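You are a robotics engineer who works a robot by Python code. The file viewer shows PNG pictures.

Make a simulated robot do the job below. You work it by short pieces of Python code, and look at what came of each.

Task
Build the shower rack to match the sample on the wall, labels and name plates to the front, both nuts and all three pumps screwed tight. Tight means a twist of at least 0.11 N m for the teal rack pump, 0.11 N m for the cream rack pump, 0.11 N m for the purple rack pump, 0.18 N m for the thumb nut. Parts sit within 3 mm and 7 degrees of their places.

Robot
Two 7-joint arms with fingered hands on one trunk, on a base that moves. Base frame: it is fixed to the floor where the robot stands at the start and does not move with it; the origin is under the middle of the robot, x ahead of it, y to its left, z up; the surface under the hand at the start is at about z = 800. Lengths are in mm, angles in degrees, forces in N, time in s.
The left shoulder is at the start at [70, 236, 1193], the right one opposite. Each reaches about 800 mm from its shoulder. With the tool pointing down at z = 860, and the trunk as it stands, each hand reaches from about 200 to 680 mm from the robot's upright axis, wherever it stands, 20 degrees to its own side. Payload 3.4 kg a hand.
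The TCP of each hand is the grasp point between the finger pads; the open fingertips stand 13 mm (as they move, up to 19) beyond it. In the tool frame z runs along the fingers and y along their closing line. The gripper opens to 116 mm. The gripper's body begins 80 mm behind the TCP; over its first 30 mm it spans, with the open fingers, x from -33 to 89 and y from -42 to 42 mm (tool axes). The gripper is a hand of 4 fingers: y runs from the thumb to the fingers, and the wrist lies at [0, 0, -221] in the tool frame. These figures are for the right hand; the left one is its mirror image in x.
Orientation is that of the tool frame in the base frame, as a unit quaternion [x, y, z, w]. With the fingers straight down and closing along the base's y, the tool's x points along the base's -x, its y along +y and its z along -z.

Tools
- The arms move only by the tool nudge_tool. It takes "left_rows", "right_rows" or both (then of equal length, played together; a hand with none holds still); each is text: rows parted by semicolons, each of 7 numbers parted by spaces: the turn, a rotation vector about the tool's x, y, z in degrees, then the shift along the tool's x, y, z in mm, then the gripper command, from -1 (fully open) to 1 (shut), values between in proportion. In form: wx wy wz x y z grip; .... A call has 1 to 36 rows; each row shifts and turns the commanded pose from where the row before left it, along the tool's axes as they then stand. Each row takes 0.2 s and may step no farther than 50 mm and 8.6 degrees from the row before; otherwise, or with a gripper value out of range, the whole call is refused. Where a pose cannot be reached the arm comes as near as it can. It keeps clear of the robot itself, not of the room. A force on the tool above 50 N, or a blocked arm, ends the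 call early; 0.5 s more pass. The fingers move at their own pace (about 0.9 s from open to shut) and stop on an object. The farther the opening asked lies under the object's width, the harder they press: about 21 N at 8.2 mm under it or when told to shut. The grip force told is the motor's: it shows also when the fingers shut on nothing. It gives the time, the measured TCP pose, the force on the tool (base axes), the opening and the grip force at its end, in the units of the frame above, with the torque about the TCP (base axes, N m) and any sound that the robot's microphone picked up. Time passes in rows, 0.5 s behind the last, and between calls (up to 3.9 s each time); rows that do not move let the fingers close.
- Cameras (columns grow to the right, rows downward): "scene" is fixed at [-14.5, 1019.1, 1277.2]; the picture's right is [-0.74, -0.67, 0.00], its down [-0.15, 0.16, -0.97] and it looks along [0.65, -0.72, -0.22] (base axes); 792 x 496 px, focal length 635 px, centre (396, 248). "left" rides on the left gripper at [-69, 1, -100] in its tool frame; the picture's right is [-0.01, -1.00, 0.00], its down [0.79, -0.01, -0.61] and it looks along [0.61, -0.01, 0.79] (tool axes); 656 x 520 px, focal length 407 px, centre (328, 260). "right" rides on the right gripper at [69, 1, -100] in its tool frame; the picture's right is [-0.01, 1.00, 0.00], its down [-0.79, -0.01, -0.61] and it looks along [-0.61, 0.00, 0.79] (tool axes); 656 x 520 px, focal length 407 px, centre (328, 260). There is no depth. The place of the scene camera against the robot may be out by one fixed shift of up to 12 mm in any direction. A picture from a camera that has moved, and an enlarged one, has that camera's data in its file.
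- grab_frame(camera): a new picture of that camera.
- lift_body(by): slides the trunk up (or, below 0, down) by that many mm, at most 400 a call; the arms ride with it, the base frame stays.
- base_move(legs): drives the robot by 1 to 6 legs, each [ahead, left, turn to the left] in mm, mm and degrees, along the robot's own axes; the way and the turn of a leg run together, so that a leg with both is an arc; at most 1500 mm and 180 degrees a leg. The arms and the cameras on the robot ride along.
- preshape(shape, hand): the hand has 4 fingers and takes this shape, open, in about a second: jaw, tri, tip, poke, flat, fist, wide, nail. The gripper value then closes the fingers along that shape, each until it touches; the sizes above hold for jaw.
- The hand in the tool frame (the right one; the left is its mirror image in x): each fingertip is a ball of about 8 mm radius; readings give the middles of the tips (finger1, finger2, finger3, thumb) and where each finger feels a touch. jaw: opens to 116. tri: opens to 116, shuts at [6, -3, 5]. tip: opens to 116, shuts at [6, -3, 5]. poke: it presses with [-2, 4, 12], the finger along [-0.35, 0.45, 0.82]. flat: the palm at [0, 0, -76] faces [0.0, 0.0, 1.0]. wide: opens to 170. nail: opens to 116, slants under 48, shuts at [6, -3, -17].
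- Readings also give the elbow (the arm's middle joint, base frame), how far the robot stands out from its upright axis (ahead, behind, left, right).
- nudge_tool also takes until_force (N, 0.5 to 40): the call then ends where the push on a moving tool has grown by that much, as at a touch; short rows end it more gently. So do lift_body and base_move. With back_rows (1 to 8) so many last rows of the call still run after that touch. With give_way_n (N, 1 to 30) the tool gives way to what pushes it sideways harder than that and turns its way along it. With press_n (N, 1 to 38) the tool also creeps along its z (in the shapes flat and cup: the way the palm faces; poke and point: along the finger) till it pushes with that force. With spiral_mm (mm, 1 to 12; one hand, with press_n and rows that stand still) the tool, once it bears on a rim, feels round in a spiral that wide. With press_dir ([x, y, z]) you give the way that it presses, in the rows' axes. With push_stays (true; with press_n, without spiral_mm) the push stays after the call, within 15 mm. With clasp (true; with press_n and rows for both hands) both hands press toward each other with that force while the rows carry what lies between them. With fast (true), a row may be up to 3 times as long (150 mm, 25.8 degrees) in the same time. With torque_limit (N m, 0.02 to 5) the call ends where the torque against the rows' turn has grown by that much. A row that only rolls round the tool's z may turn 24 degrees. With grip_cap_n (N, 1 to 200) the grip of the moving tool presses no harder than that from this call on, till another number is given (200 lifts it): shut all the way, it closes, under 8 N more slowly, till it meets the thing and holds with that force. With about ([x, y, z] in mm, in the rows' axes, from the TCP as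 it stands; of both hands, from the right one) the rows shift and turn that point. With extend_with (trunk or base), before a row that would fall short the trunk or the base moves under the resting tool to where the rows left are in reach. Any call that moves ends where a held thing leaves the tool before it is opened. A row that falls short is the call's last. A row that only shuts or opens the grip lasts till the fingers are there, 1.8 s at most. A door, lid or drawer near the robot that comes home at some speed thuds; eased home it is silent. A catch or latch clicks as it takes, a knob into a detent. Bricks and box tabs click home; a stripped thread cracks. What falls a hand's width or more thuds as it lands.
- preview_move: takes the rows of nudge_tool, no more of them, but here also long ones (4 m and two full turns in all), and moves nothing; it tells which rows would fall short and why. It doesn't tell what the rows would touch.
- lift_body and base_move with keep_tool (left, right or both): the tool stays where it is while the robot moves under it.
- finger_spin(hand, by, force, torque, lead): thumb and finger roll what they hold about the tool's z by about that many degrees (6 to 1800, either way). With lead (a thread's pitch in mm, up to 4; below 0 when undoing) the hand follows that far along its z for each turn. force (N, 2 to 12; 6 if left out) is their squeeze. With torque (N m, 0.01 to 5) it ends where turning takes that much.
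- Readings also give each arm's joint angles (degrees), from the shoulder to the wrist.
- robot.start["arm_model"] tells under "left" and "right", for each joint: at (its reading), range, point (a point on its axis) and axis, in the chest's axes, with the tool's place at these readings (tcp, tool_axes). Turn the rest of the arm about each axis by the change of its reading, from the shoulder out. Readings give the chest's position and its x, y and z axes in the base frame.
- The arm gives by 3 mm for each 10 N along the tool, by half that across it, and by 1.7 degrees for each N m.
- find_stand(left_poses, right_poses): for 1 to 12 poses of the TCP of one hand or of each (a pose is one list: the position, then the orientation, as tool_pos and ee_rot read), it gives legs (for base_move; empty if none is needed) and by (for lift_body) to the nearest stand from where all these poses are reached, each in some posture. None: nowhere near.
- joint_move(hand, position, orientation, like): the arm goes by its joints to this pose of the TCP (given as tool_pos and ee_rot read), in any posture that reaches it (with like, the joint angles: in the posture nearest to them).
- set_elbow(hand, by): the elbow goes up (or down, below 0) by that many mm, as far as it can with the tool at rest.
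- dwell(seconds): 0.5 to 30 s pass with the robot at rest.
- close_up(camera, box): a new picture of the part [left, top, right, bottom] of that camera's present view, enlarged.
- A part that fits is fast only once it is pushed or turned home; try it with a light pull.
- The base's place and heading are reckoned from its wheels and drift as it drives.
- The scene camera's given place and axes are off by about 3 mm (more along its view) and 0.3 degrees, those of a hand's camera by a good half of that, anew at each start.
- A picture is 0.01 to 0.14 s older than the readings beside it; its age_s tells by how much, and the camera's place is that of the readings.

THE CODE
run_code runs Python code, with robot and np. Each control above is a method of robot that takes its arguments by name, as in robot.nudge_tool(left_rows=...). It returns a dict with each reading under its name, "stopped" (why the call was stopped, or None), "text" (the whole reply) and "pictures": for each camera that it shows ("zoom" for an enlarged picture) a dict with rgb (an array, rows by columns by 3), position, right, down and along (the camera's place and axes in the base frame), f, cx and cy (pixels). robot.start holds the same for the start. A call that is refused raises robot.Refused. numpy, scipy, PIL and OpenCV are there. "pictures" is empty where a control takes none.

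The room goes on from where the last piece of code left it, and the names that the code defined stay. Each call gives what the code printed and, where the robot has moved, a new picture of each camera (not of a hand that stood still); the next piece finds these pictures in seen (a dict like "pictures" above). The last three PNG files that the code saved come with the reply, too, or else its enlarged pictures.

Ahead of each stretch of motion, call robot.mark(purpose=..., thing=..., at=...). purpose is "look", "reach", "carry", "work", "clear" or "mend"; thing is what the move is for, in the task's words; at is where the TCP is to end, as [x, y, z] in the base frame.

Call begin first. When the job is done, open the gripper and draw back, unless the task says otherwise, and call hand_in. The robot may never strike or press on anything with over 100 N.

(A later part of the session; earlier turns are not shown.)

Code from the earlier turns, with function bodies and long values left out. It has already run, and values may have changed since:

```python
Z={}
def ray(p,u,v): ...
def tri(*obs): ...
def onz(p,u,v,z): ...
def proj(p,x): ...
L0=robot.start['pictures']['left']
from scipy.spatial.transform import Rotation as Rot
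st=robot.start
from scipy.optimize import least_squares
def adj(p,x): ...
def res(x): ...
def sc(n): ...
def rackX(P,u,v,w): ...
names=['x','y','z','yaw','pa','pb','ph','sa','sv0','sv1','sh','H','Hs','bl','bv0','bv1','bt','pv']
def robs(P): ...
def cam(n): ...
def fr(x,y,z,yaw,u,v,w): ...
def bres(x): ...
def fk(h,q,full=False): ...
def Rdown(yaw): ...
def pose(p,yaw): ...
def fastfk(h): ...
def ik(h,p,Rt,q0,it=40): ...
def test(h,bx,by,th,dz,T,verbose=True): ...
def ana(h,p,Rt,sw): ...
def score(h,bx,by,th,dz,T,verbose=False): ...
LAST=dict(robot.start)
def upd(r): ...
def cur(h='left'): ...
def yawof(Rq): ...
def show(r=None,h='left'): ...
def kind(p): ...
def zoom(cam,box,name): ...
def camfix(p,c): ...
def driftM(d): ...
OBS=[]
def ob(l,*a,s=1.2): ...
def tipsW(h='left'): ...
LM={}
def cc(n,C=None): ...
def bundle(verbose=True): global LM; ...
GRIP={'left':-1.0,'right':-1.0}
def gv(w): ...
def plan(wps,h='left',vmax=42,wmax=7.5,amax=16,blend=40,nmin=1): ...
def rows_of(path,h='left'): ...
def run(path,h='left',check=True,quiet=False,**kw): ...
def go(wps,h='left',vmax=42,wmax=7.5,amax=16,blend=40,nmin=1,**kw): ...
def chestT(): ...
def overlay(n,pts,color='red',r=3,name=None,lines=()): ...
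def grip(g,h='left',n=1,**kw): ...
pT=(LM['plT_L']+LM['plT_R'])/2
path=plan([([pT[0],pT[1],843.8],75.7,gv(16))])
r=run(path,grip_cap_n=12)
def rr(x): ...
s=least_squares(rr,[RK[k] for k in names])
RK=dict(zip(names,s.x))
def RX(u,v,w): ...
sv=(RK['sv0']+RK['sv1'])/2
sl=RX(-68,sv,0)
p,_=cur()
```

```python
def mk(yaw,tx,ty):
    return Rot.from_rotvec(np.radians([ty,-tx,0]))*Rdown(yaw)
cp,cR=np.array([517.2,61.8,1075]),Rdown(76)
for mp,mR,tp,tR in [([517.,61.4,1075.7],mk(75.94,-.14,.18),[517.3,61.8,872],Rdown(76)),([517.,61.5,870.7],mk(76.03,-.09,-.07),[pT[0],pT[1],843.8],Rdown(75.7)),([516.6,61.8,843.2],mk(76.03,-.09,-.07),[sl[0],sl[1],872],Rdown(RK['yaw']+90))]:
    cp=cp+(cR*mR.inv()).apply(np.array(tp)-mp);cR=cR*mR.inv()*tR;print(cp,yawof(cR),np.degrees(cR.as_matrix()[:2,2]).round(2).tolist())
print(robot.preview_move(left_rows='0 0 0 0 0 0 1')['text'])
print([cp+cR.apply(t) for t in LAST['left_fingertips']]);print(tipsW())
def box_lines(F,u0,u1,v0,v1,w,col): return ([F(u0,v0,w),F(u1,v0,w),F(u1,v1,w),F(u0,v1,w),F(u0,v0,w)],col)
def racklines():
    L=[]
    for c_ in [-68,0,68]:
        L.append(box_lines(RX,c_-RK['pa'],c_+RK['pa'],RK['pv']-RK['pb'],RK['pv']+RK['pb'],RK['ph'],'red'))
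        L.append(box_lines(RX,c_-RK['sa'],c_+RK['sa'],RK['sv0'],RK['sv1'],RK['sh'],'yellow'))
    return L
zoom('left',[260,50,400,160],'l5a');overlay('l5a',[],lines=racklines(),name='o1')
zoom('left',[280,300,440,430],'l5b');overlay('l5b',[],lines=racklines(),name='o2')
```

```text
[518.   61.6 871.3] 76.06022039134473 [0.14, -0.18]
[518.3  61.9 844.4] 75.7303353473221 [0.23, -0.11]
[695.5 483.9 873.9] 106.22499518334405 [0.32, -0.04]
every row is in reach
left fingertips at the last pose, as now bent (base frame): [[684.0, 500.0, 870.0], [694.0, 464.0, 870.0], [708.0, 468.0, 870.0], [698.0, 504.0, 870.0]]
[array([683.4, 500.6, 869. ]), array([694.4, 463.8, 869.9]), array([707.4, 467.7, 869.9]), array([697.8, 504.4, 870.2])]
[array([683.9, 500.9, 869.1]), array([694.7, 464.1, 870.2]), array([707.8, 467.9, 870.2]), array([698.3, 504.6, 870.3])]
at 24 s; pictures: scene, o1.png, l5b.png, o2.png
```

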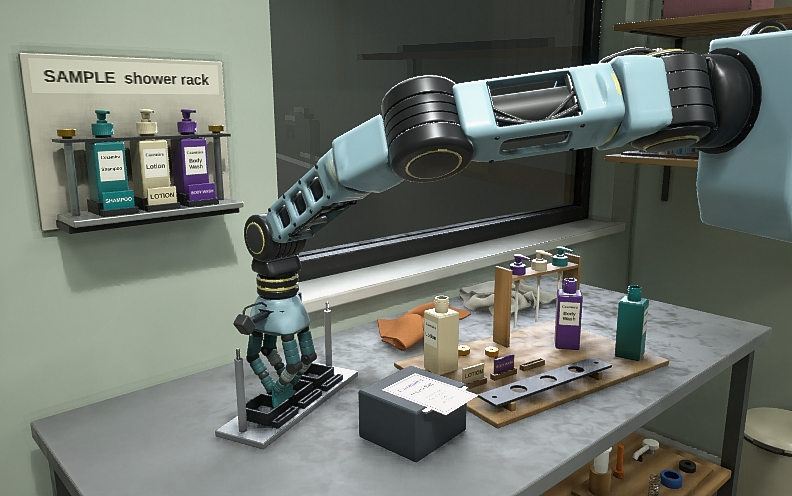

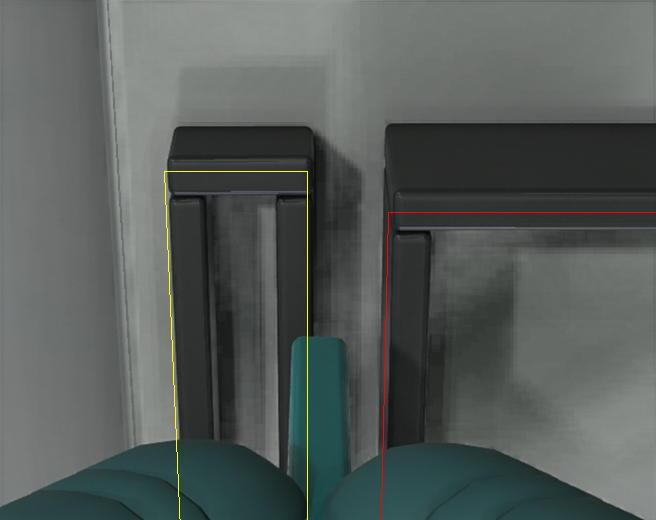

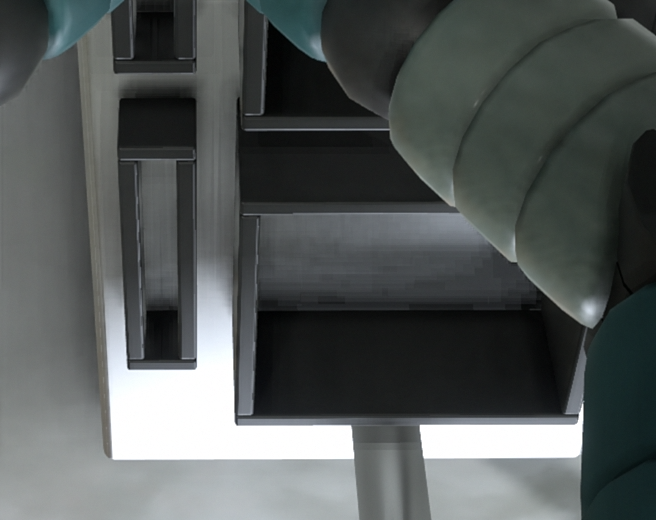

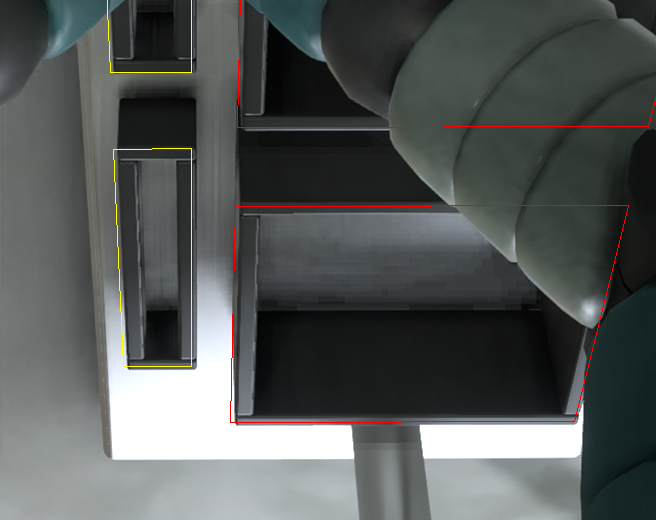

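```python
CMD={'left':(cp.copy(),cR)}
Z['l5f']=dict(Z['l5']);
HOB=[]
def hobs(P):
    pa,pb,ph,sa,s0,s1,sh,pv=[P[k] for k in ['pa','pb','ph','sa','sv0','sv1','sh','pv']]
    return [('l5a',(-68-sa,s1,sh),(167,158)),('l5a',(-68-sa,s0,sh),(315,158)),('l5a',(-68-sa,s1,0),(174,126)),('l5a',(-68-sa,s0,0),(313,126)),('l5a',(-68-pa,pv-pb,ph),(393,190)),('l5a',(-68-pa,pv-pb,0),(386,124)),
    ('l5b',(68-sa,s1,sh),(118,147)),('l5b',(68-sa,s0,sh),(196,147)),('l5b',(68+sa,s1,sh),(127,369)),('l5b',(68+sa,s0,sh),(197,369)),('l5b',(sa,s1,sh),(113,72)),('l5b',(sa,s0,sh),(196,72)),('l5b',(68-sa,s1,0),(120,98)),('l5b',(68-sa,s0,0),(195,98)),
    ('l5b',(68-pa,pv-pb,ph),(241,203)),('l5b',(68+pa,pv-pb,ph),(235,424)),('l5b',(68+pa,pv+pb,ph),(578,424)),('l5b',(P['bl'],P['bv1'],0),(109,460))]
def rr(x):
    P=dict(zip(names,x));r=[];d=x[len(names):]
    for n,l,uv in robs(P): r+=list((proj(cc(n),rackX(P,*l)+d)-uv)/1.0)
    for n,l,uv in hobs(P): r+=list((proj(cc(n),rackX(P,*l))-uv)/2.0)
    return np.r_[r,d/1.0]
s=least_squares(rr,[RK[k] for k in names]+[0,0,0]);RK=dict(zip(names,s.x));print({k:round(float(v),2) for k,v in RK.items()},s.x[-3:]);print(s.fun[-39:]);DSC=s.x[-3:]
def toRack(X):
    a=np.radians(RK['yaw']);d=np.array(X)-[RK['x'],RK['y'],RK['z']]
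    return np.array([d[0]*np.sin(a)-d[1]*np.cos(a),d[0]*np.cos(a)+d[1]*np.sin(a),d[2]])
# plate in hand: fit u,v,w of its bottom centre, yaw, lean
def plate_pts(x,l):
    Rm=Rot.from_euler('zxy',x[3:6],degrees=True);return RX(*(x[:3]+Rm.apply(l)))
def pres(x):
    hw,ht=23,x[6];t=2;r=[]
    for n,l,uv,sg in [('l5a',(-hw,-t,0),(291,337),2),('l5a',(-hw,t,0),(346,337),2),('l5',(-hw,0,ht),(323.5,250),1.5),('l5',(hw,0,ht),(317,505),1.5),('s5',(-hw,-t,0),(355,286),1.5),('s5',(-hw,t,0),(346,282),1.5),('s5',(hw,-t,0),(467,210),1.5),('s5',(-hw,t,ht),(341,149),1.5)]:
        r+=list((proj(cc(n),plate_pts(x,l)+(DSC if n[0]=='s' else 0))-uv)/sg)
    return r
s=least_squares(pres,[-68,-35,30,0,0,0,36]);print(np.round(s.x,2).tolist(),s.fun);PL=s.x
print('tcp in rack',toRack(cur()[0]),'slot v',(RK['sv0']+RK['sv1'])/2)
```

```text
{'x': 748.26, 'y': 432.04, 'z': 809.88, 'yaw': 16.6, 'pa': 26.26, 'pb': 27.03, 'ph': 20.2, 'sa': 26.18, 'sv0': -33.11, 'sv1': -44.31, 'sh': 10.04, 'H': 111.27, 'Hs': 127.39, 'bl': 137.47, 'bv0': 37.39, 'bv1': -49.55, 'bt': 8.71, 'pv': -0.19} [-1.1 -0.7 -0.4]
[ 0.2 -0.1 -1.  -0.1  0.3 -0.8 -0.1 -0.8  0.7  2.2 -0.3 -0.3 -0.4  1.   0.2  0.9  0.1 -0.6 -0.2 -0.7  0.3 -0.3  0.2 -0.4 -0.2 -0.7  0.6 -0.8 -0.6  1.1 -0.3
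  0.1  1.1 -0.5 -1.3  0.1 -1.1 -0.7 -0.4]
[-64.15, -33.04, 29.17, -0.96, 0.7, -0.06, 34.67] [ 0.6 -1.5  1.2 -1.  -0.4  0.6  0.9  0.9  3.5 -1.2  0.7 -0.9  1.9 -0.5  0.5  1.4]
tcp in rack [-64.9 -35.3  64.2] slot v -38.70924062279097
at 24 s; pictures: none, as the robot has not moved
```

```python
p,Rq=cur();q=Z['l5'];print(Rq.inv().apply(q['position']-p),[np.round(Rq.inv().apply(q[k]),4).tolist() for k in ['right','down','along']])
q=cc('l5');print(Rq.inv().apply(q['position']-p),[np.round(Rq.inv().apply(q[k]),4).tolist() for k in ['right','down','along']])
q=L0;R_=Rot.from_quat(st['left_ee_rot']);print(R_.inv().apply(q['position']-st['left_tool_pos']),[np.round(R_.inv().apply(q[k]),4).tolist() for k in ['right','down','along']])
q=Z['l4'];R_=Rot.from_quat([-0.616, 0.788, 0.0, -0.001]);print(R_.inv().apply(q['position']-[516.6,61.8,843.2]),[np.round(R_.inv().apply(q[k]),4).tolist() for k in ['right','down','along']])
print([Rq.inv().apply(plate_pts(PL,l)-p) for l in [(-23,0,0),(23,0,0),(-23,0,PL[6]),(23,0,PL[6])]])
print(LAST['left_tool_pos'],LAST['left_ee_rot'])
```

```text
[-68.   -0.4 -99.9] [[-0.011, -1.0, 0.0006], [0.7943, -0.0091, -0.6075], [0.6076, -0.0062, 0.7943]]
[ -68.2   -1.6 -101. ] [[-0.0121, -0.9999, 0.0002], [0.7935, -0.0098, -0.6085], [0.6085, -0.0072, 0.7936]]
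[ -67.9    0.5 -100.5] [[-0.0087, -0.9999, -0.0002], [0.795, -0.0069, -0.6065], [0.6065, -0.0054, 0.7951]]
[ -68.7    0.6 -100.5] [[-0.0081, -0.9999, -0.0019], [0.7951, -0.0051, -0.6064], [0.6064, -0.0064, 0.7951]]
[array([-22.5,  -2.2,  34.9]), array([23.5, -2. , 35.2]), array([-22.3,  -1.9,   0.3]), array([23.7, -1.7,  0.5])]
[695.9, 484.2, 874.1] [0.798, -0.602, 0.004, 0.0]
at 24 s; pictures: none, as the robot has not moved
```

```python
def cmd(h='left'): return CMD[h]
import inspect
def plan(wps,h='left',vmax=42,wmax=7.5,amax=16,blend=40,nmin=1):
    p0,R0=CMD[h];P=[p0];RR=[R0];G=[GRIP[h]]
    for w in wps:
        P.append(P[-1] if w[0] is None else np.array(w[0],float));RR.append(RR[-1] if w[1] is None else (w[1] if isinstance(w[1],Rot) else Rdown(w[1])));G.append(G[-1] if len(w)<3 or w[2] is None else w[2])
    RV=[np.zeros(3)]
    for a,b in zip(RR[:-1],RR[1:]): RV.append((b*a.inv()).as_rotvec())
    L=[max(np.linalg.norm(P[i+1]-P[i]),np.degrees(np.linalg.norm(RV[i+1]))*vmax/wmax,1e-3) for i in range(len(wps))]
    Sx=np.r_[0,np.cumsum(L)]
    def lin(s):
        i=min(max(np.searchsorted(Sx,s)-1,0),len(L)-1);t=(s-Sx[i])/L[i]
        return P[i]+(P[i+1]-P[i])*t,Rot.from_rotvec(RV[i+1]*t)*RR[i],G[i]+(G[i+1]-G[i])*t
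    def at(s):
        p,Rq,g=lin(s)
        for i in range(1,len(L)):
            b=min(blend,L[i-1]*0.5,L[i]*0.5)
            if abs(s-Sx[i])<b:
                t=(s-Sx[i]+b)/(2*b);A=lin(Sx[i]-b)[0];B=lin(Sx[i]+b)[0];p=(1-t)**2*A+2*t*(1-t)*P[i]+t*t*B
        return p,Rq,g
    tot=Sx[-1];n=nmin
    while True:
        k=np.arange(n);v=np.minimum(vmax,np.minimum((k+1)*amax,(n-k)*amax*0.75))
        if v.sum()>=tot:break
        n+=1
    ss=np.cumsum(v)*tot/v.sum()
    return [at(min(s,tot)) for s in ss]
def rows_of(path,h='left'):
    p,Rq=CMD[h];out=[]
    for p2,R2,g in path:
        w=np.degrees((Rq.inv()*R2).as_rotvec());d=Rq.inv().apply(p2-p)
        out.append(' '.join(f'{x:.3f}' for x in [*w,*d,np.clip(g,-1,1)]));p,Rq=p2,R2
    return out
def run(path,h='left',check=True,quiet=False,**kw):
    rows=rows_of(path,h)
    if len(rows)>36: raise Exception(f'{len(rows)} rows')
    if check:
        t=robot.preview_move(**{h+'_rows':'; '.join(rows)})['text']
        if 'every row is in reach' not in t: print(t);raise Exception('not in reach')
    r=upd(robot.nudge_tool(**{h+'_rows':'; '.join(rows)},**kw));GRIP[h]=path[-1][2]
    CMD[h]=cur(h) if (r['stopped'] or 'press_n' in kw or 'give_way_n' in kw) else (path[-1][0],path[-1][1])
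    if not quiet: show(r,h);print('  cmd',CMD[h][0],round(yawof(CMD[h][1]),2))
    return r
def rvec(du,dv,dw): return RX(du,dv,dw)-RX(0,0,0)
cp,cR=CMD['left']
go([(cp+rvec(-3.85,-5.67+0.2,-16),yawof(cR)+0.7)])
zoom('left',[270,70,400,180],'l6');overlay('l6',[],lines=racklines(),name='o1')
zoom('scene',[235,375,367,458],'s6')
```

```text
t=25.1 stop=None pos=[688.5 486.4 857.4] yaw=106.83 tilt=(-0.09,0.07) F=[-0.3, -0.2, 0.4] M=[0.03, 0.01, 0.01] w=1.7 gf=12.1
  q [69.0, 80.4, -107.2, 59.3, -71.6, 56.0, 19.2] tips [[-19.4, 7.0, 4.8], [19.0, 6.7, 4.0], [18.9, -6.9, 4.1], [-19.0, -7.9, 3.7]] chest [75.5, 92.8, 1276.5]
  >> left_touch: [[-18.6, 1.6, 3.9], [18.4, 1.8, 4.2], [18.1, -1.4, 4.4], [-19.4, -3.7, 4.1]] | left joints allow a turn about the tool's z of: [190.0, -150.0] | stops so far: 1
  cmd [689.1 486.  857.9] 106.92
at 25 s; pictures: scene, left, l6.png, o1.png, s6.png
```

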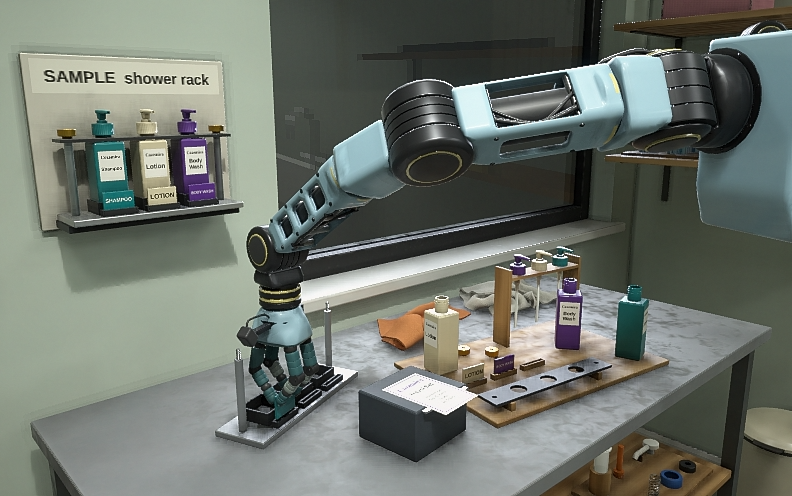

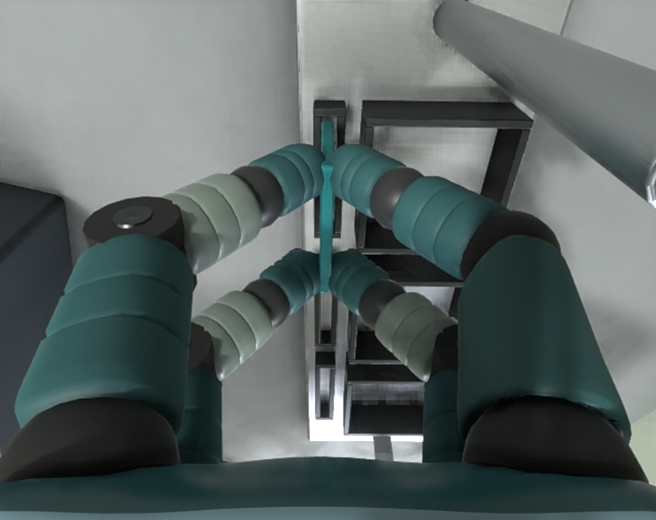

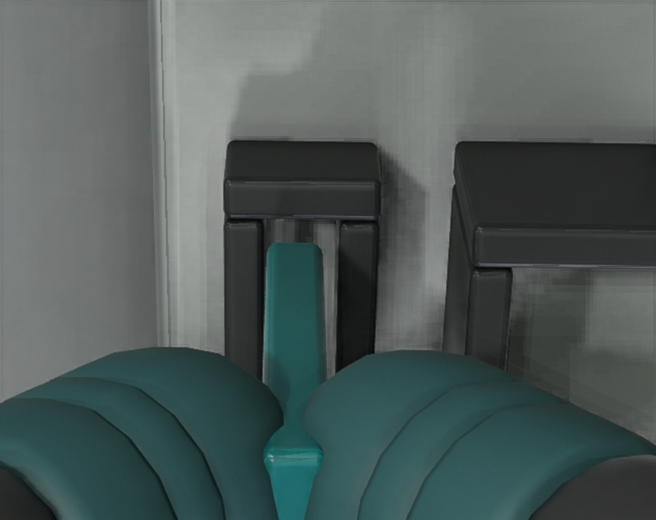

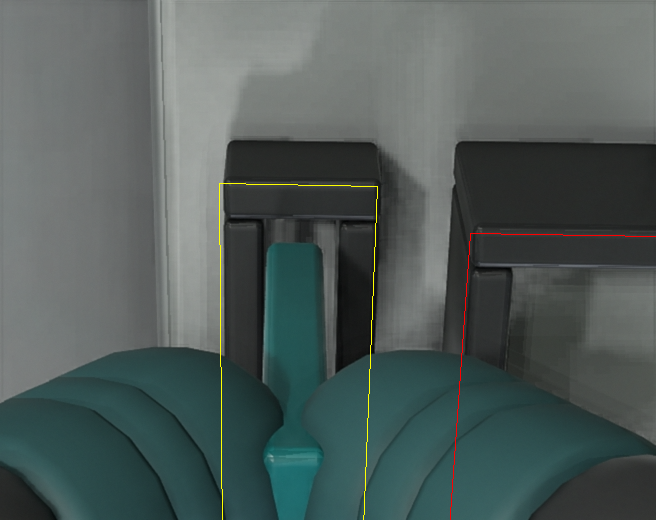

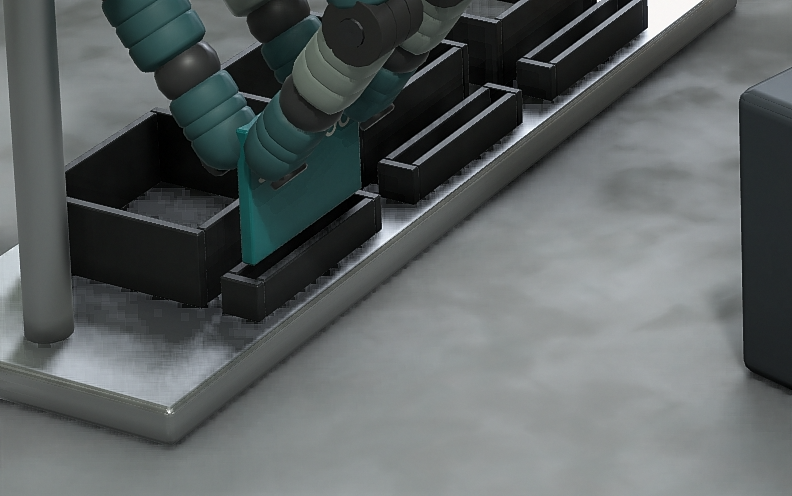

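```python
def steps(ds,h='left',g=None):
    p,Rq=CMD[h];out=[]
    for d in ds:
        p=p+np.array(d,float);out.append((p,Rq,GRIP[h] if g is None else g))
    return out
dn=lambda *a:[[0,0,-x] for x in a]
r=run(steps([rvec(0,0.5,-1)]+dn(1.5,1.5,2,2,2,1.5,1,1,0.8,0.8)),until_force=3)
zoom('left',[270,70,400,180],'l7')
zoom('scene',[235,375,367,458],'s7')
```

```text
t=27.4 stop=None pos=[689.8 485.5 844.2] yaw=106.83 tilt=(-0.07,-0.09) F=[-0.1, 0.1, 1.6] M=[-0.05, 0.0, 0.02] w=2.6 gf=12.0
  q [66.6, 78.4, -107.4, 56.6, -69.2, 54.3, 17.8] tips [[-19.4, 7.0, 4.8], [19.0, 6.7, 4.0], [18.9, -6.9, 4.1], [-18.4, -8.8, 2.9]] chest [75.2, 92.4, 1276.5]
  >> left_touch: [[-19.4, 1.5, 3.8], [19.1, 1.9, 3.8], [18.9, -1.4, 3.5], [-19.3, -3.5, 3.0]] | left joints allow a turn about the tool's z of: [190.0, -150.0] | stops so far: 1
  cmd [689.6 486.2 842.8] 106.92
at 27 s; pictures: scene, left, l7.png, s7.png
```

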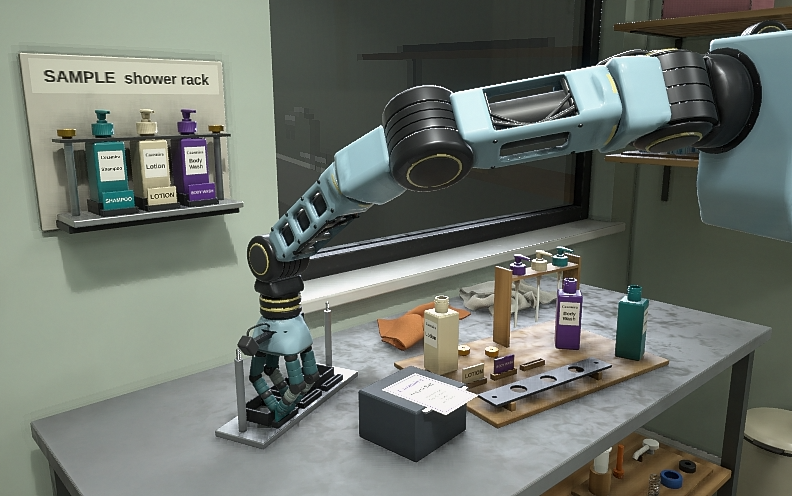

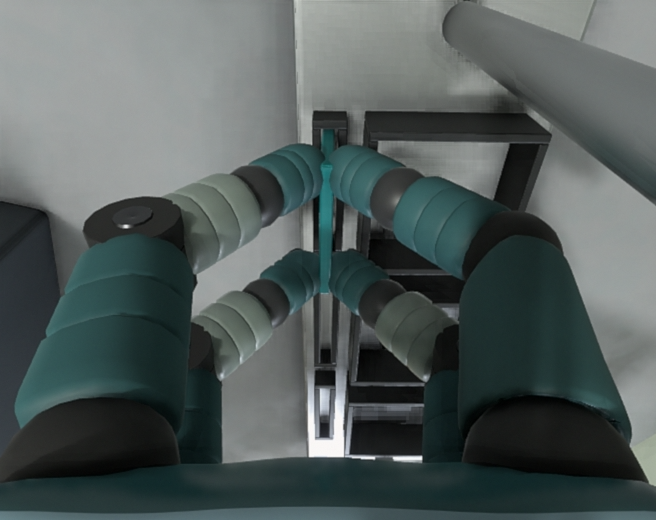

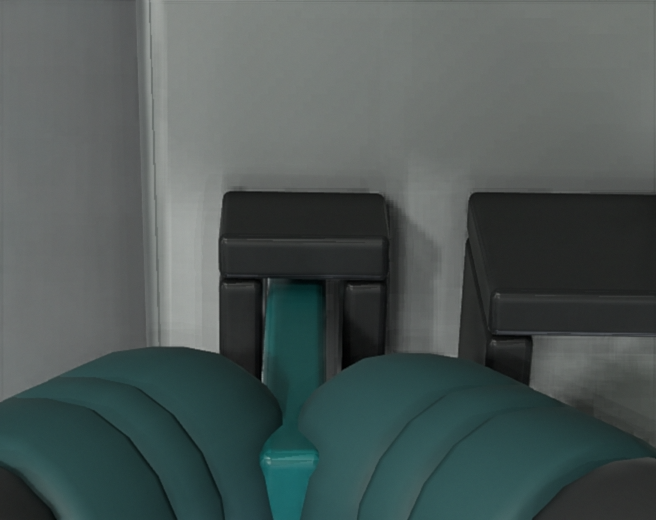

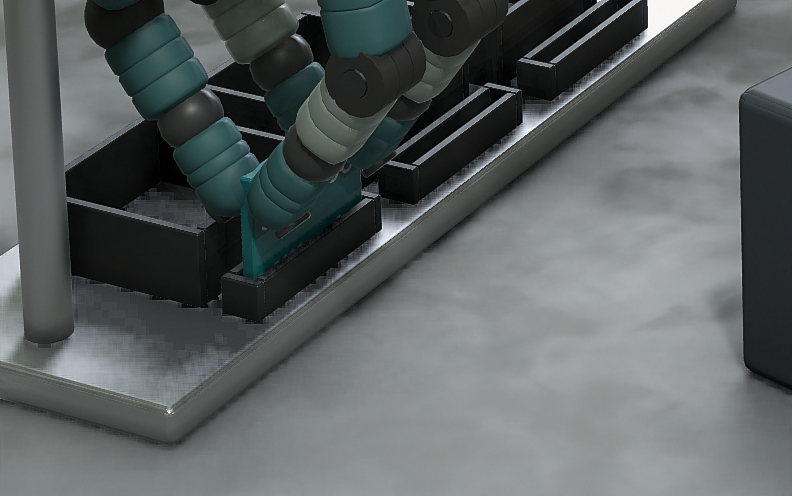

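```python
p3,R3=np.array([517.,61.5,870.7]),mk(76.03,-.09,-.07)
for a,b in [((540,255),(243,122))]:
    X,e=tri((cc('l3f'),*a),(cc('s3'),*b));print('thumb knuckle',R3.inv().apply(X-p3),e)
X,e=tri((cc('l3f'),427,193),(cc('s3'),277,213));print('thumb dip',R3.inv().apply(X-p3),e)
X,e=tri((cc('l3f'),83,221),(cc('s3'),436,206));print('finger knuckle side',R3.inv().apply(X-p3),e)
s=sc('cream');print('cream neck',onz(cc('cream'),345,42,943.2))
print(toRack(cur()[0]))
```

```text
thumb knuckle [-20.7 -41.2 -38.1] [0.7, 0.7]
thumb dip [-21.7 -23.9 -14.3] [0.4, 0.4]
finger knuckle side [-28.   45.1 -37.9] [0.4, 0.4]
cream neck [634.7 179.4 943.2]
[-67.9 -40.8  34.3]
at 27 s; pictures: none, as the robot has not moved
```

```python
def release(w,h='left',up=0.0,**kw):
    p,Rq=CMD[h];return run([(p+[0,0,up],Rq,gv(w)),(p+[0,0,up],Rq,gv(w))],h,check=False,quiet=True,**kw)
def relpath(w,up=0.0,n=2,h='left'):
    p,Rq=CMD[h];return [(p+[0,0,up],Rq,gv(w))]*n
def chain(first,wps,h='left',**kw):
    sv_,sg=CMD[h],GRIP[h];CMD[h]=(first[-1][0],first[-1][1]);GRIP[h]=first[-1][2]
    try: rest=plan(wps,h,**kw)
    finally: CMD[h]=sv_;GRIP[h]=sg
    return list(first)+rest
SLOT_T=CMD['left'][0].copy();SLOT_YAW=yawof(CMD['left'][1])
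p=CMD['left'][0]
robot.mark(purpose='clear',thing='teal name plate',at=[p[0],p[1],880])
run(relpath(15,up=1.5),check=False,quiet=True)
pC=(LM['plC_L']+LM['plC_R'])/2
robot.mark(purpose='reach',thing='cream name plate',at=[pC[0],pC[1],844.5])
go([([p[0],p[1],975],None),([pC[0],pC[1],975],75.8),([pC[0],pC[1],868],None)],blend=45)
zoom('left',[200,80,460,330],'l8');overlay('l8',LM.values())
zoom('scene',[235,375,367,458],'s8')
```

```text
t=32.7 stop=None pos=[551.8 195.8 869.8] yaw=75.94 tilt=(-0.11,-0.23) F=[-0.4, -0.1, -0.4] M=[0.04, 0.01, 0.0] w=14.0 gf=0.1
  q [71.8, 74.2, -104.9, 114.3, -109.4, 62.8, 59.9] tips [[-19.5, 14.4, 4.6], [18.9, 15.5, 4.7], [18.5, -14.7, 4.9], [-18.4, -14.4, 5.2]] chest [72.6, 90.7, 1275.8]
  >> left joints allow a turn about the tool's z of: [230.0, -110.0] | stops so far: 1
  cmd [551.3 197.3 868. ] 75.8
at 33 s; pictures: scene, left, l8.png, s8.png
```

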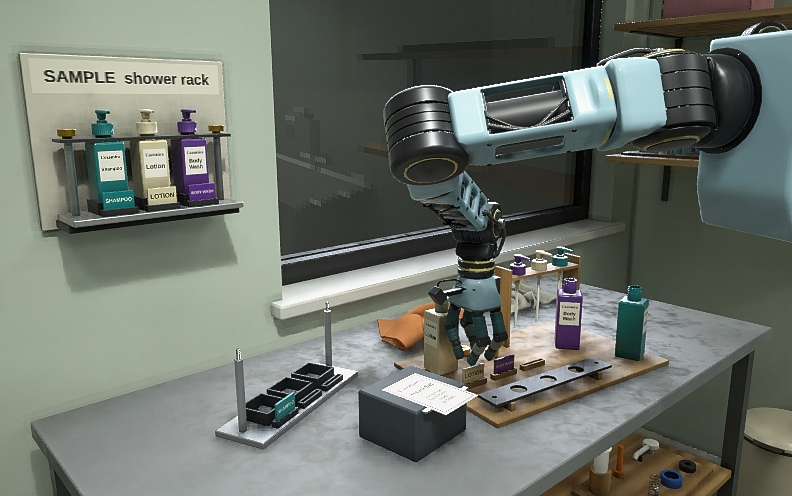

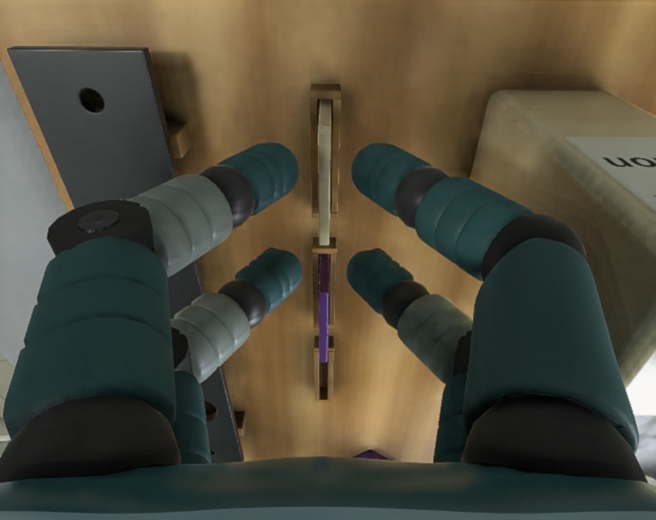

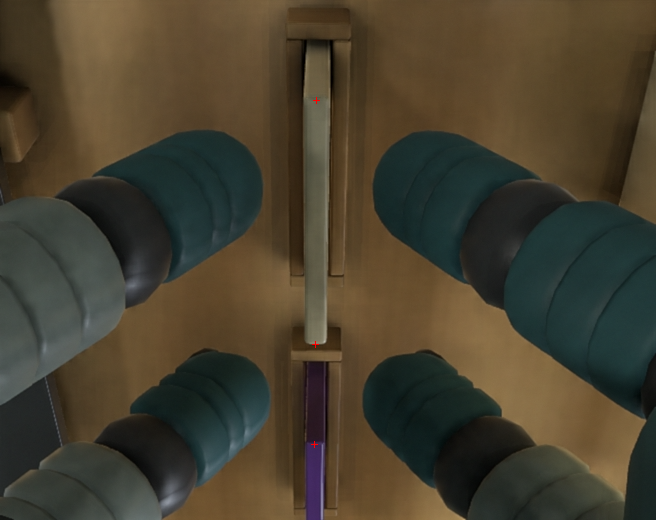

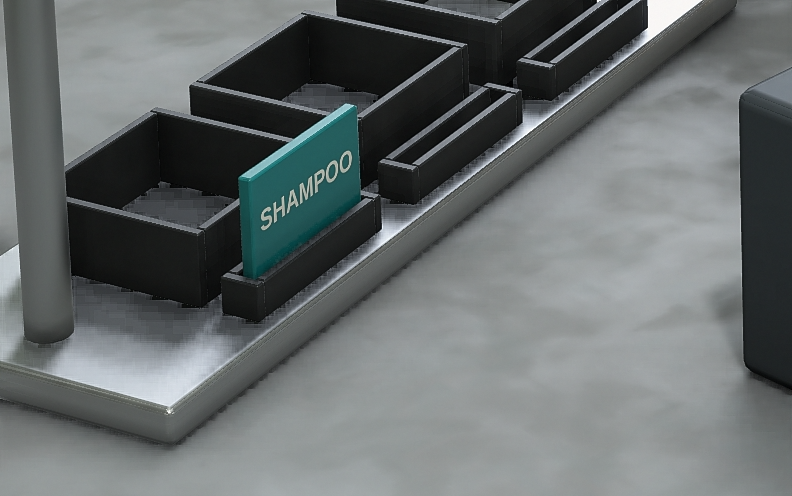

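```python
import re,ast
def sync(h='left',verbose=True):
    A=[];B=[];tips=np.array(LAST[h+'_fingertips'])
    for d in [(0,0,0),(90.3,0.4,-20.2),(-90.6,0.2,-20.7),(0.5,90.7,-20.4),(0.8,-90.2,-20.9),(0.3,0.6,-110.5)]:
        t=robot.preview_move(**{h+'_rows':f'0 0 0 {d[0]} {d[1]} {d[2]} {GRIP[h]:.3f}'})['text']
        m=re.search(h+r' fingertips at the last pose[^:]*: (\[\[.*\]\])',t)
        if m and 'every row is in reach' in t: A+=list(tips+d);B+=ast.literal_eval(m.group(1))
    A=np.array(A);B=np.array(B);Rq=Rot.align_vectors(B-B.mean(0),A-A.mean(0))[0];p=B.mean(0)-Rq.apply(A.mean(0))
    if verbose: print('sync',p,round(yawof(Rq),2),np.degrees(Rq.as_matrix()[:2,2]).round(2).tolist(),'was',CMD[h][0],round(yawof(CMD[h][1]),2),'meas',cur(h)[0],len(A))
    return p,Rq
sync()
```

```text
sync [551.7 197.  868.3] 75.83 [-0.08, 0.18] was [551.3 197.3 868. ] 75.8 meas [551.8 195.8 869.8] 24
at 33 s; pictures: scene
```

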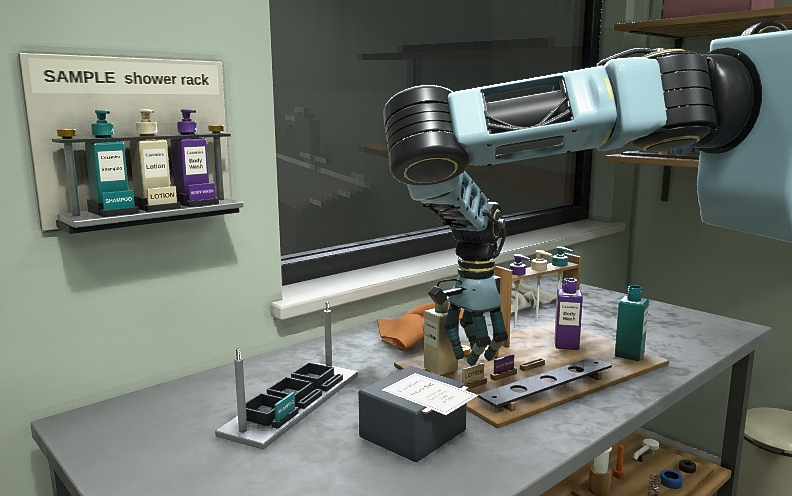

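```python
p=CMD['left'][0]
path=plan([(p+[0,0,-25.3],None)]);path.append((path[-1][0],path[-1][1],1.0))
run(path,grip_cap_n=12)
if len(LAST.get('left_touch',[]))==4 and LAST['left_grip_width']>0.8:
    p=CMD['left'][0];t=SLOT_T+rvec(68,0,0)
    robot.mark(purpose='carry',thing='cream name plate',at=[t[0],t[1],844])
    go([([p[0],p[1],870],None),([p[0],p[1],985],78),([t[0],t[1],985],SLOT_YAW-0.2),([t[0],t[1],858.5],None)],blend=45)
    zoom('left',[270,70,400,180],'l9');overlay('l9',[],lines=racklines(),name='o1')
    zoom('scene',[250,355,382,438],'s9')
```

```text
t=34.9 stop=None pos=[552.  196.4 843.1] yaw=75.87 tilt=(-0.18,-0.14) F=[-1.0, 0.5, 0.7] M=[-0.03, -0.01, -0.01] w=0.2 gf=12.1
  q [68.9, 71.6, -105.9, 110.6, -111.1, 59.3, 60.1] tips [[-19.5, 9.1, 4.3], [18.8, 8.1, 4.6], [19.1, -7.2, 4.3], [-18.4, -5.4, 3.8]] chest [72.7, 90.7, 1275.8]
  >> left_touch: [[-19.2, 3.1, 4.0], [17.4, 2.2, 4.9], [19.4, -1.9, 3.9], [-17.8, 0.4, 4.5]] | left joints allow a turn about the tool's z of: [230.0, -110.0] | stops so far: 1
  cmd [551.3 197.3 842.7] 75.8
at 35 s; pictures: scene, left
```

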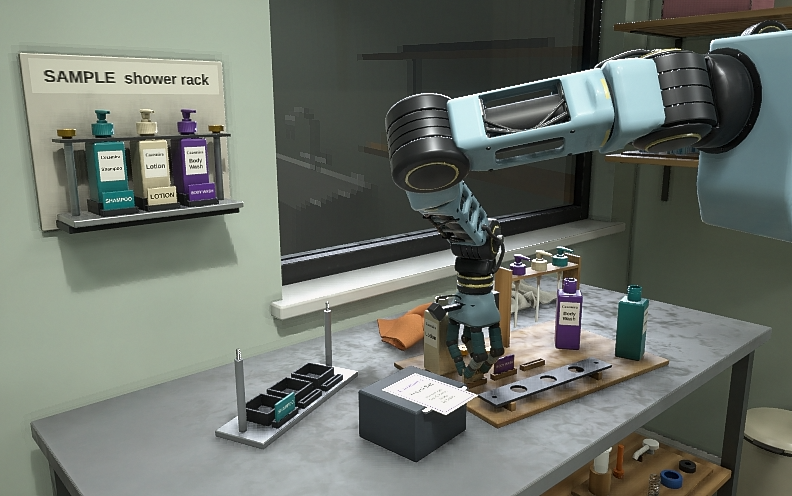

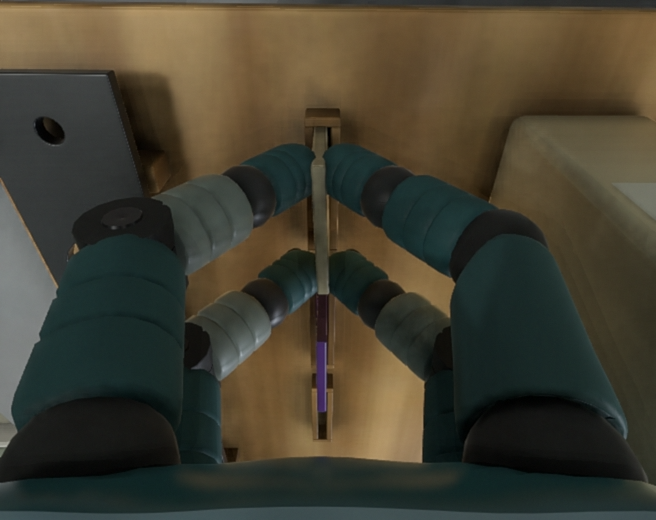

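```python
p=CMD['left'][0];t=SLOT_T+rvec(68,0.8,0)
robot.mark(purpose='carry',thing='cream name plate',at=[t[0],t[1],844])
go([([p[0],p[1],870],None),([p[0],p[1],985],78),([t[0],t[1],985],SLOT_YAW-1.2),([t[0],t[1],859],None)],blend=45)
zoom('left',[260,70,390,180],'l9');zoom('left',[230,140,430,330],'l9b')
zoom('scene',[250,355,382,438],'s9')
```

```text
t=39.2 stop=None pos=[708.9 421.  859.7] yaw=105.85 tilt=(-0.09,0.07) F=[0.0, -0.4, -0.4] M=[0.0, 0.01, -0.01] w=0.2 gf=12.4
  q [67.9, 75.5, -101.4, 62.4, -78.8, 58.4, 28.7] tips [[-19.5, 9.1, 4.3], [18.6, 7.3, 4.0], [19.1, -7.2, 4.3], [-19.3, -5.6, 3.7]] chest [74.8, 93.0, 1277.3]
  >> left_touch: [[-19.0, 3.6, 3.8], [17.5, 2.3, 4.6], [19.8, -1.6, 4.3], [-18.6, 0.1, 3.3]] | left joints allow a turn about the tool's z of: [200.0, -140.0] | stops so far: 1
  cmd [709.8 421.3 859. ] 105.72
at 39 s; pictures: scene, left, l9.png, l9b.png, s9.png
```

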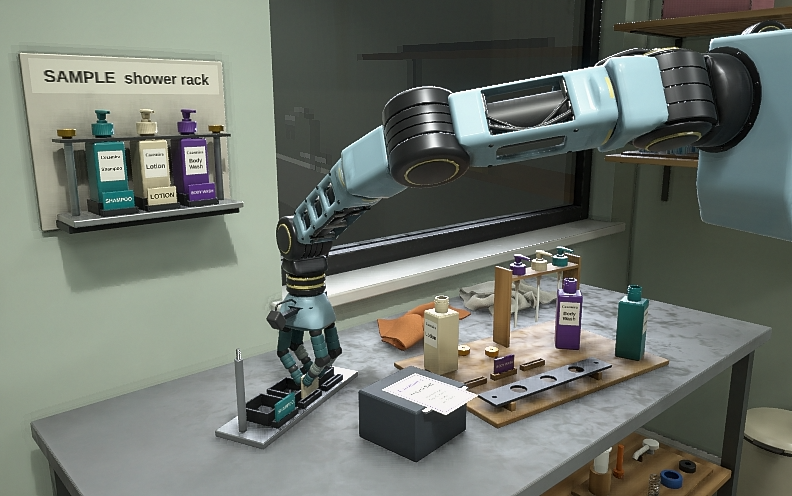

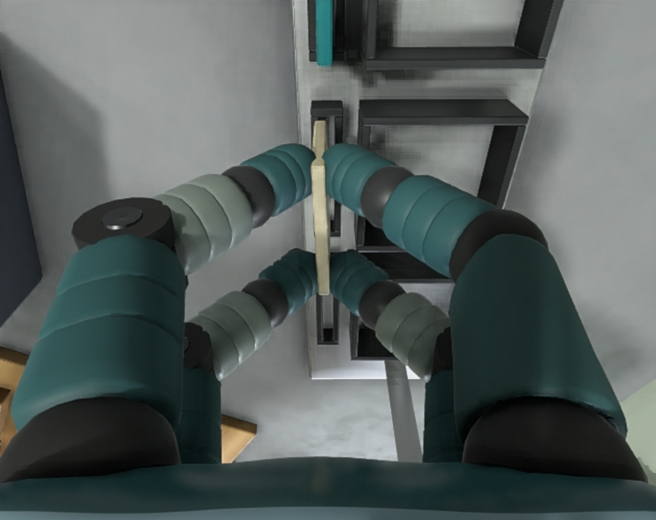

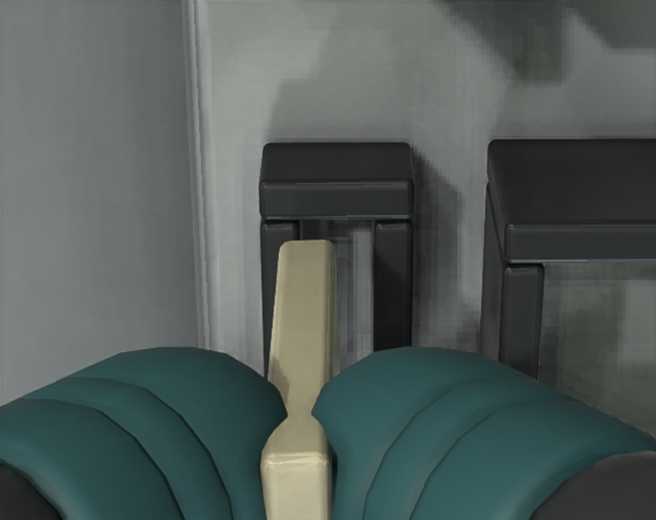

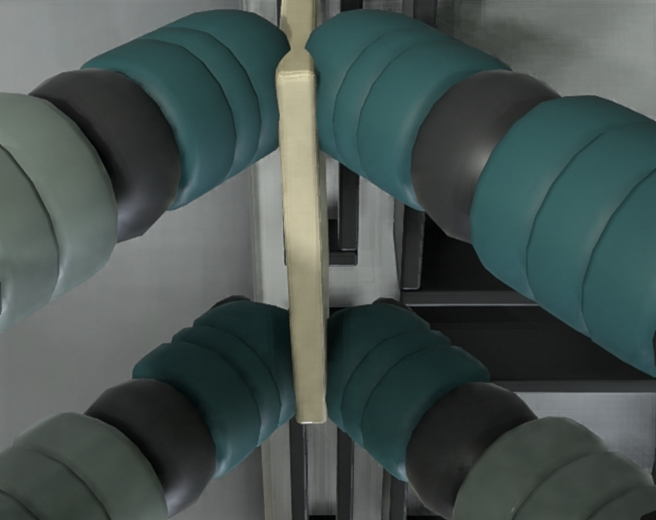

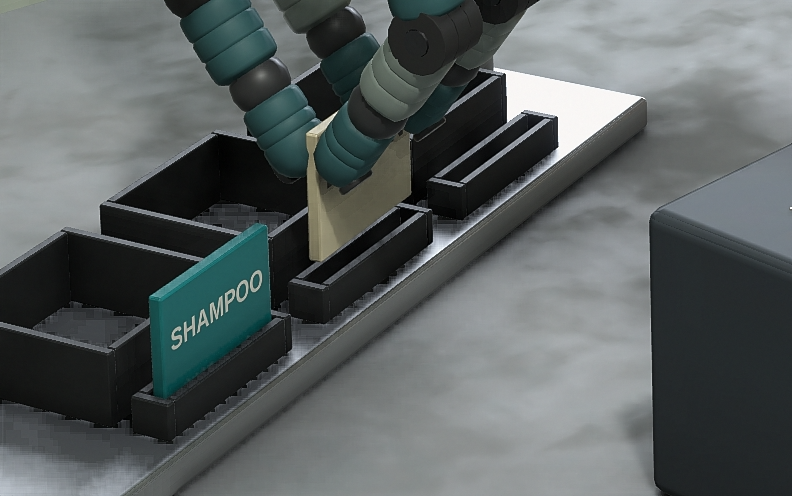

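```python
Z['l9f']=dict(seen['left']);Z['l9f']['cam']='left'
def camc(n,e): return cc(n) if kind(Z[n])=='scene' else camfix(cc(n),e)
def pj(n,X,e): return proj(camc(n,e),X+(DSC if kind(Z[n])=='scene' else 0))
def relfit(rackobs,objobs,x0,prior=None):
    """rackobs: (pic,(u,v,w),uv,sig); objobs the same in the object's frame. Gives object pose in the rack frame."""
    def f(x):
        e=x[6:];r=[(pj(n,RX(*l),e)-uv)/sg for n,l,uv,sg in rackobs]
        Rm=Rot.from_euler('zxy',x[3:6],degrees=True)
        r+=[(pj(n,RX(*(x[:3]+Rm.apply(l))),e)-uv)/sg for n,l,uv,sg in objobs]
        r.append(e/[.8,.8,.8,.2,.2,.2]);r.append(x[4:6]/(prior or 2.0))
        return np.concatenate(r)
    s=least_squares(f,list(x0)+[0]*6);C=np.linalg.inv(s.jac.T@s.jac)
    print('obj',np.round(s.x[:6],2).tolist(),'sd',np.round(np.sqrt(np.diag(C))[:6],2).tolist(),'cam',np.round(s.x[6:],2).tolist());print('res',s.fun[:-8])
    return s.x
pa,pb,ph,sa,s0,s1,sh,pv=[RK[k] for k in ['pa','pb','ph','sa','sv0','sv1','sh','pv']];SV=(s0+s1)/2
x=relfit([('l9',(-sa,s1,sh),(259,181),2),('l9',(-sa,s0,sh),(415,181),2),('l9',(-sa,s1,0),(263,142),2),('l9',(-sa,s0,0),(411,142),2),('l9',(-pa,pv-pb,ph),(505,223),2),('l9',(-pa,pv-pb,0),(488,140),2),('l9b',(sa,s0,sh),(357,265),1.5),('l9f',(RK['bl'],RK['bv1'],0),(311,379),1),('l9f',(68+sa,s1,sh),(317.5,344),.7),('l9f',(68+sa,s0,sh),(339,344),.7)],
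 [('l9',(-23,-2,0),(278,240),2),('l9',(-23,2,0),(335,240),2),('l9',(-23,0,35),(296,461),3),('l9b',(23,0,35),(311,423),1.5),('s9',(-23,-2,0),(320,261),1.5),('s9',(23,-2,0),(411,193),2),('s9',(-23,2,35),(307,134),1.5)],[0,-39,14,0,0,0]);print(SV)
```

```text
obj [-1.41, -40.17, 16.63, 1.42, 0.37, 1.03] sd [0.16, 0.16, 0.28, 0.29, 0.32, 0.29] cam [-0.2, 0.3, -0.21, 0.02, -0.12, -0.02]
res [ 0.   0.6 -0.5  0.2  0.3 -0.3 -0.5 -0.6 -0.   1.7 -0.5 -0.3  0.5 -1.9 -0.5  0.4 -0.1  0.4 -0.2  0.3  0.5 -0.1  0.5 -0.9 -0.4 -0.2  0.5  0.8  2.   0.1  1.7
  0.4  0.  -0.5]
-38.70924062279097
at 39 s; pictures: none, as the robot has not moved
```

```python
p,Rq=CMD['left'];R2=Rdown(yawof(Rq)-1.4);p1=p+rvec(1.2,1.45,-1.5)
path=[(p1,R2,1.0)]+[(p1-[0,0,d],R2,1.0) for d in np.cumsum([1,1,1.5,1.5,2,2,2,1.5,1,0.8,0.7])]
r=run(path,until_force=3)
zoom('left',[260,70,390,180],'l10')
zoom('scene',[250,355,382,438],'s10')
```

```text
t=42.1 stop=None pos=[712.5 420.8 843.5] yaw=104.22 tilt=(0.00,-0.00) F=[0.0, 0.2, 1.0] M=[-0.06, 0.02, 0.0] w=0.2 gf=12.1
  q [65.4, 72.5, -101.3, 58.2, -76.7, 56.7, 25.3] tips [[-19.5, 9.1, 4.3], [18.6, 7.3, 4.0], [19.1, -7.2, 4.3], [-19.0, -6.2, 3.6]] chest [74.8, 93.0, 1277.3]
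  >> left_touch: [[-19.4, 4.2, 3.7], [18.9, 1.6, 4.3], [18.7, -2.4, 3.4], [-18.7, 0.3, 3.7]] | left joints allow a turn about the tool's z of: [190.0, -150.0] | stops so far: 1
  cmd [711.5 420.5 842.5] 104.32
at 42 s; pictures: scene, left, l10.png, s10.png
```

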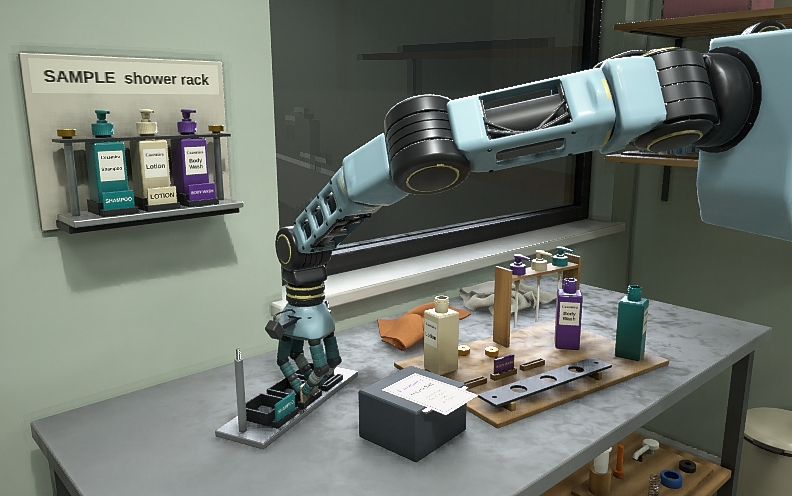

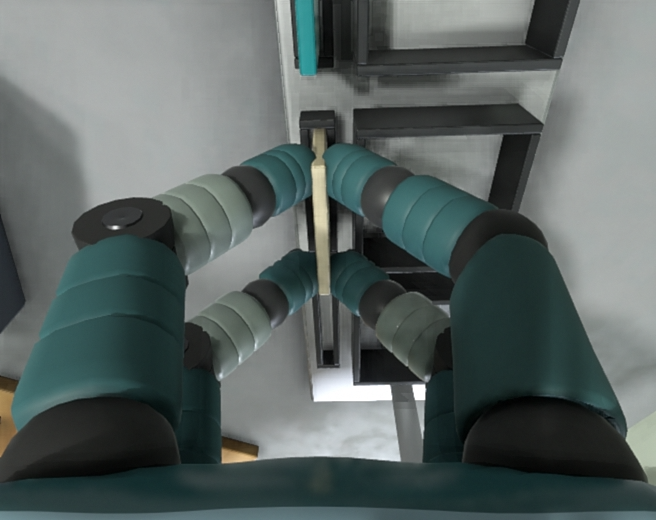

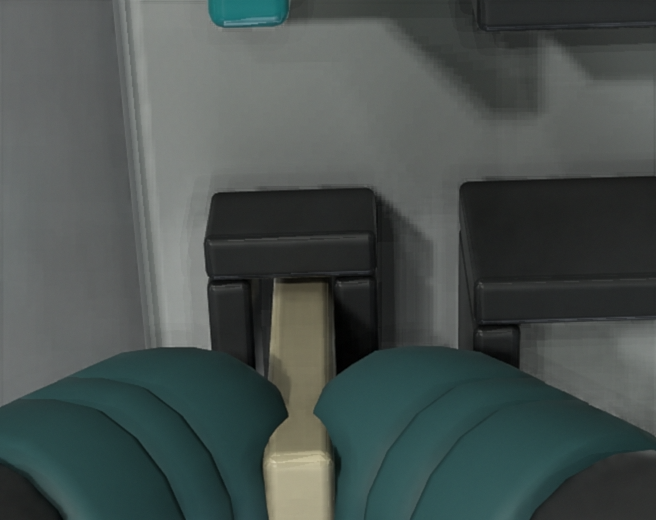

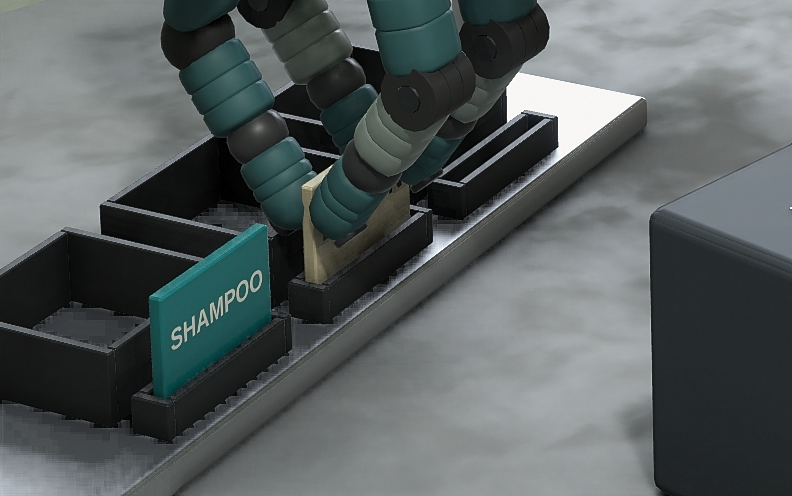

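```python
SLOT_C=CMD['left'][0].copy()
p=CMD['left'][0]
robot.mark(purpose='clear',thing='cream name plate',at=[p[0],p[1],880])
run(relpath(15,up=1.0),check=False,quiet=True)
pP=(LM['plP_L']+LM['plP_R'])/2+[-0.4,0,0]
robot.mark(purpose='reach',thing='purple name plate',at=[pP[0],pP[1],843])
go([([p[0],p[1],975],None),([pP[0],pP[1],975],76),([pP[0],pP[1],868],None)],blend=45)
zoom('left',[200,80,460,330],'l11');overlay('l11',LM.values())
zoom('scene',[250,355,382,438],'s11')
```

```text
t=47.0 stop=None pos=[534.2 130.5 868.2] yaw=76.03 tilt=(0.09,0.07) F=[0.3, -0.4, -0.5] M=[-0.02, 0.02, 0.02] w=16.1 gf=0.1
  q [70.0, 62.5, -102.4, 113.1, -111.9, 66.6, 70.7] tips [[-19.2, 15.4, 3.9], [19.8, 14.1, 4.4], [18.9, -15.5, 4.0], [-19.1, -16.4, 5.0]] chest [74.2, 92.1, 1279.7]
  >> left joints allow a turn about the tool's z of: [240.0, -100.0] | stops so far: 1
  cmd [534.  129.6 868. ] 76.0
at 47 s; pictures: scene, left, l11.png, s11.png
```

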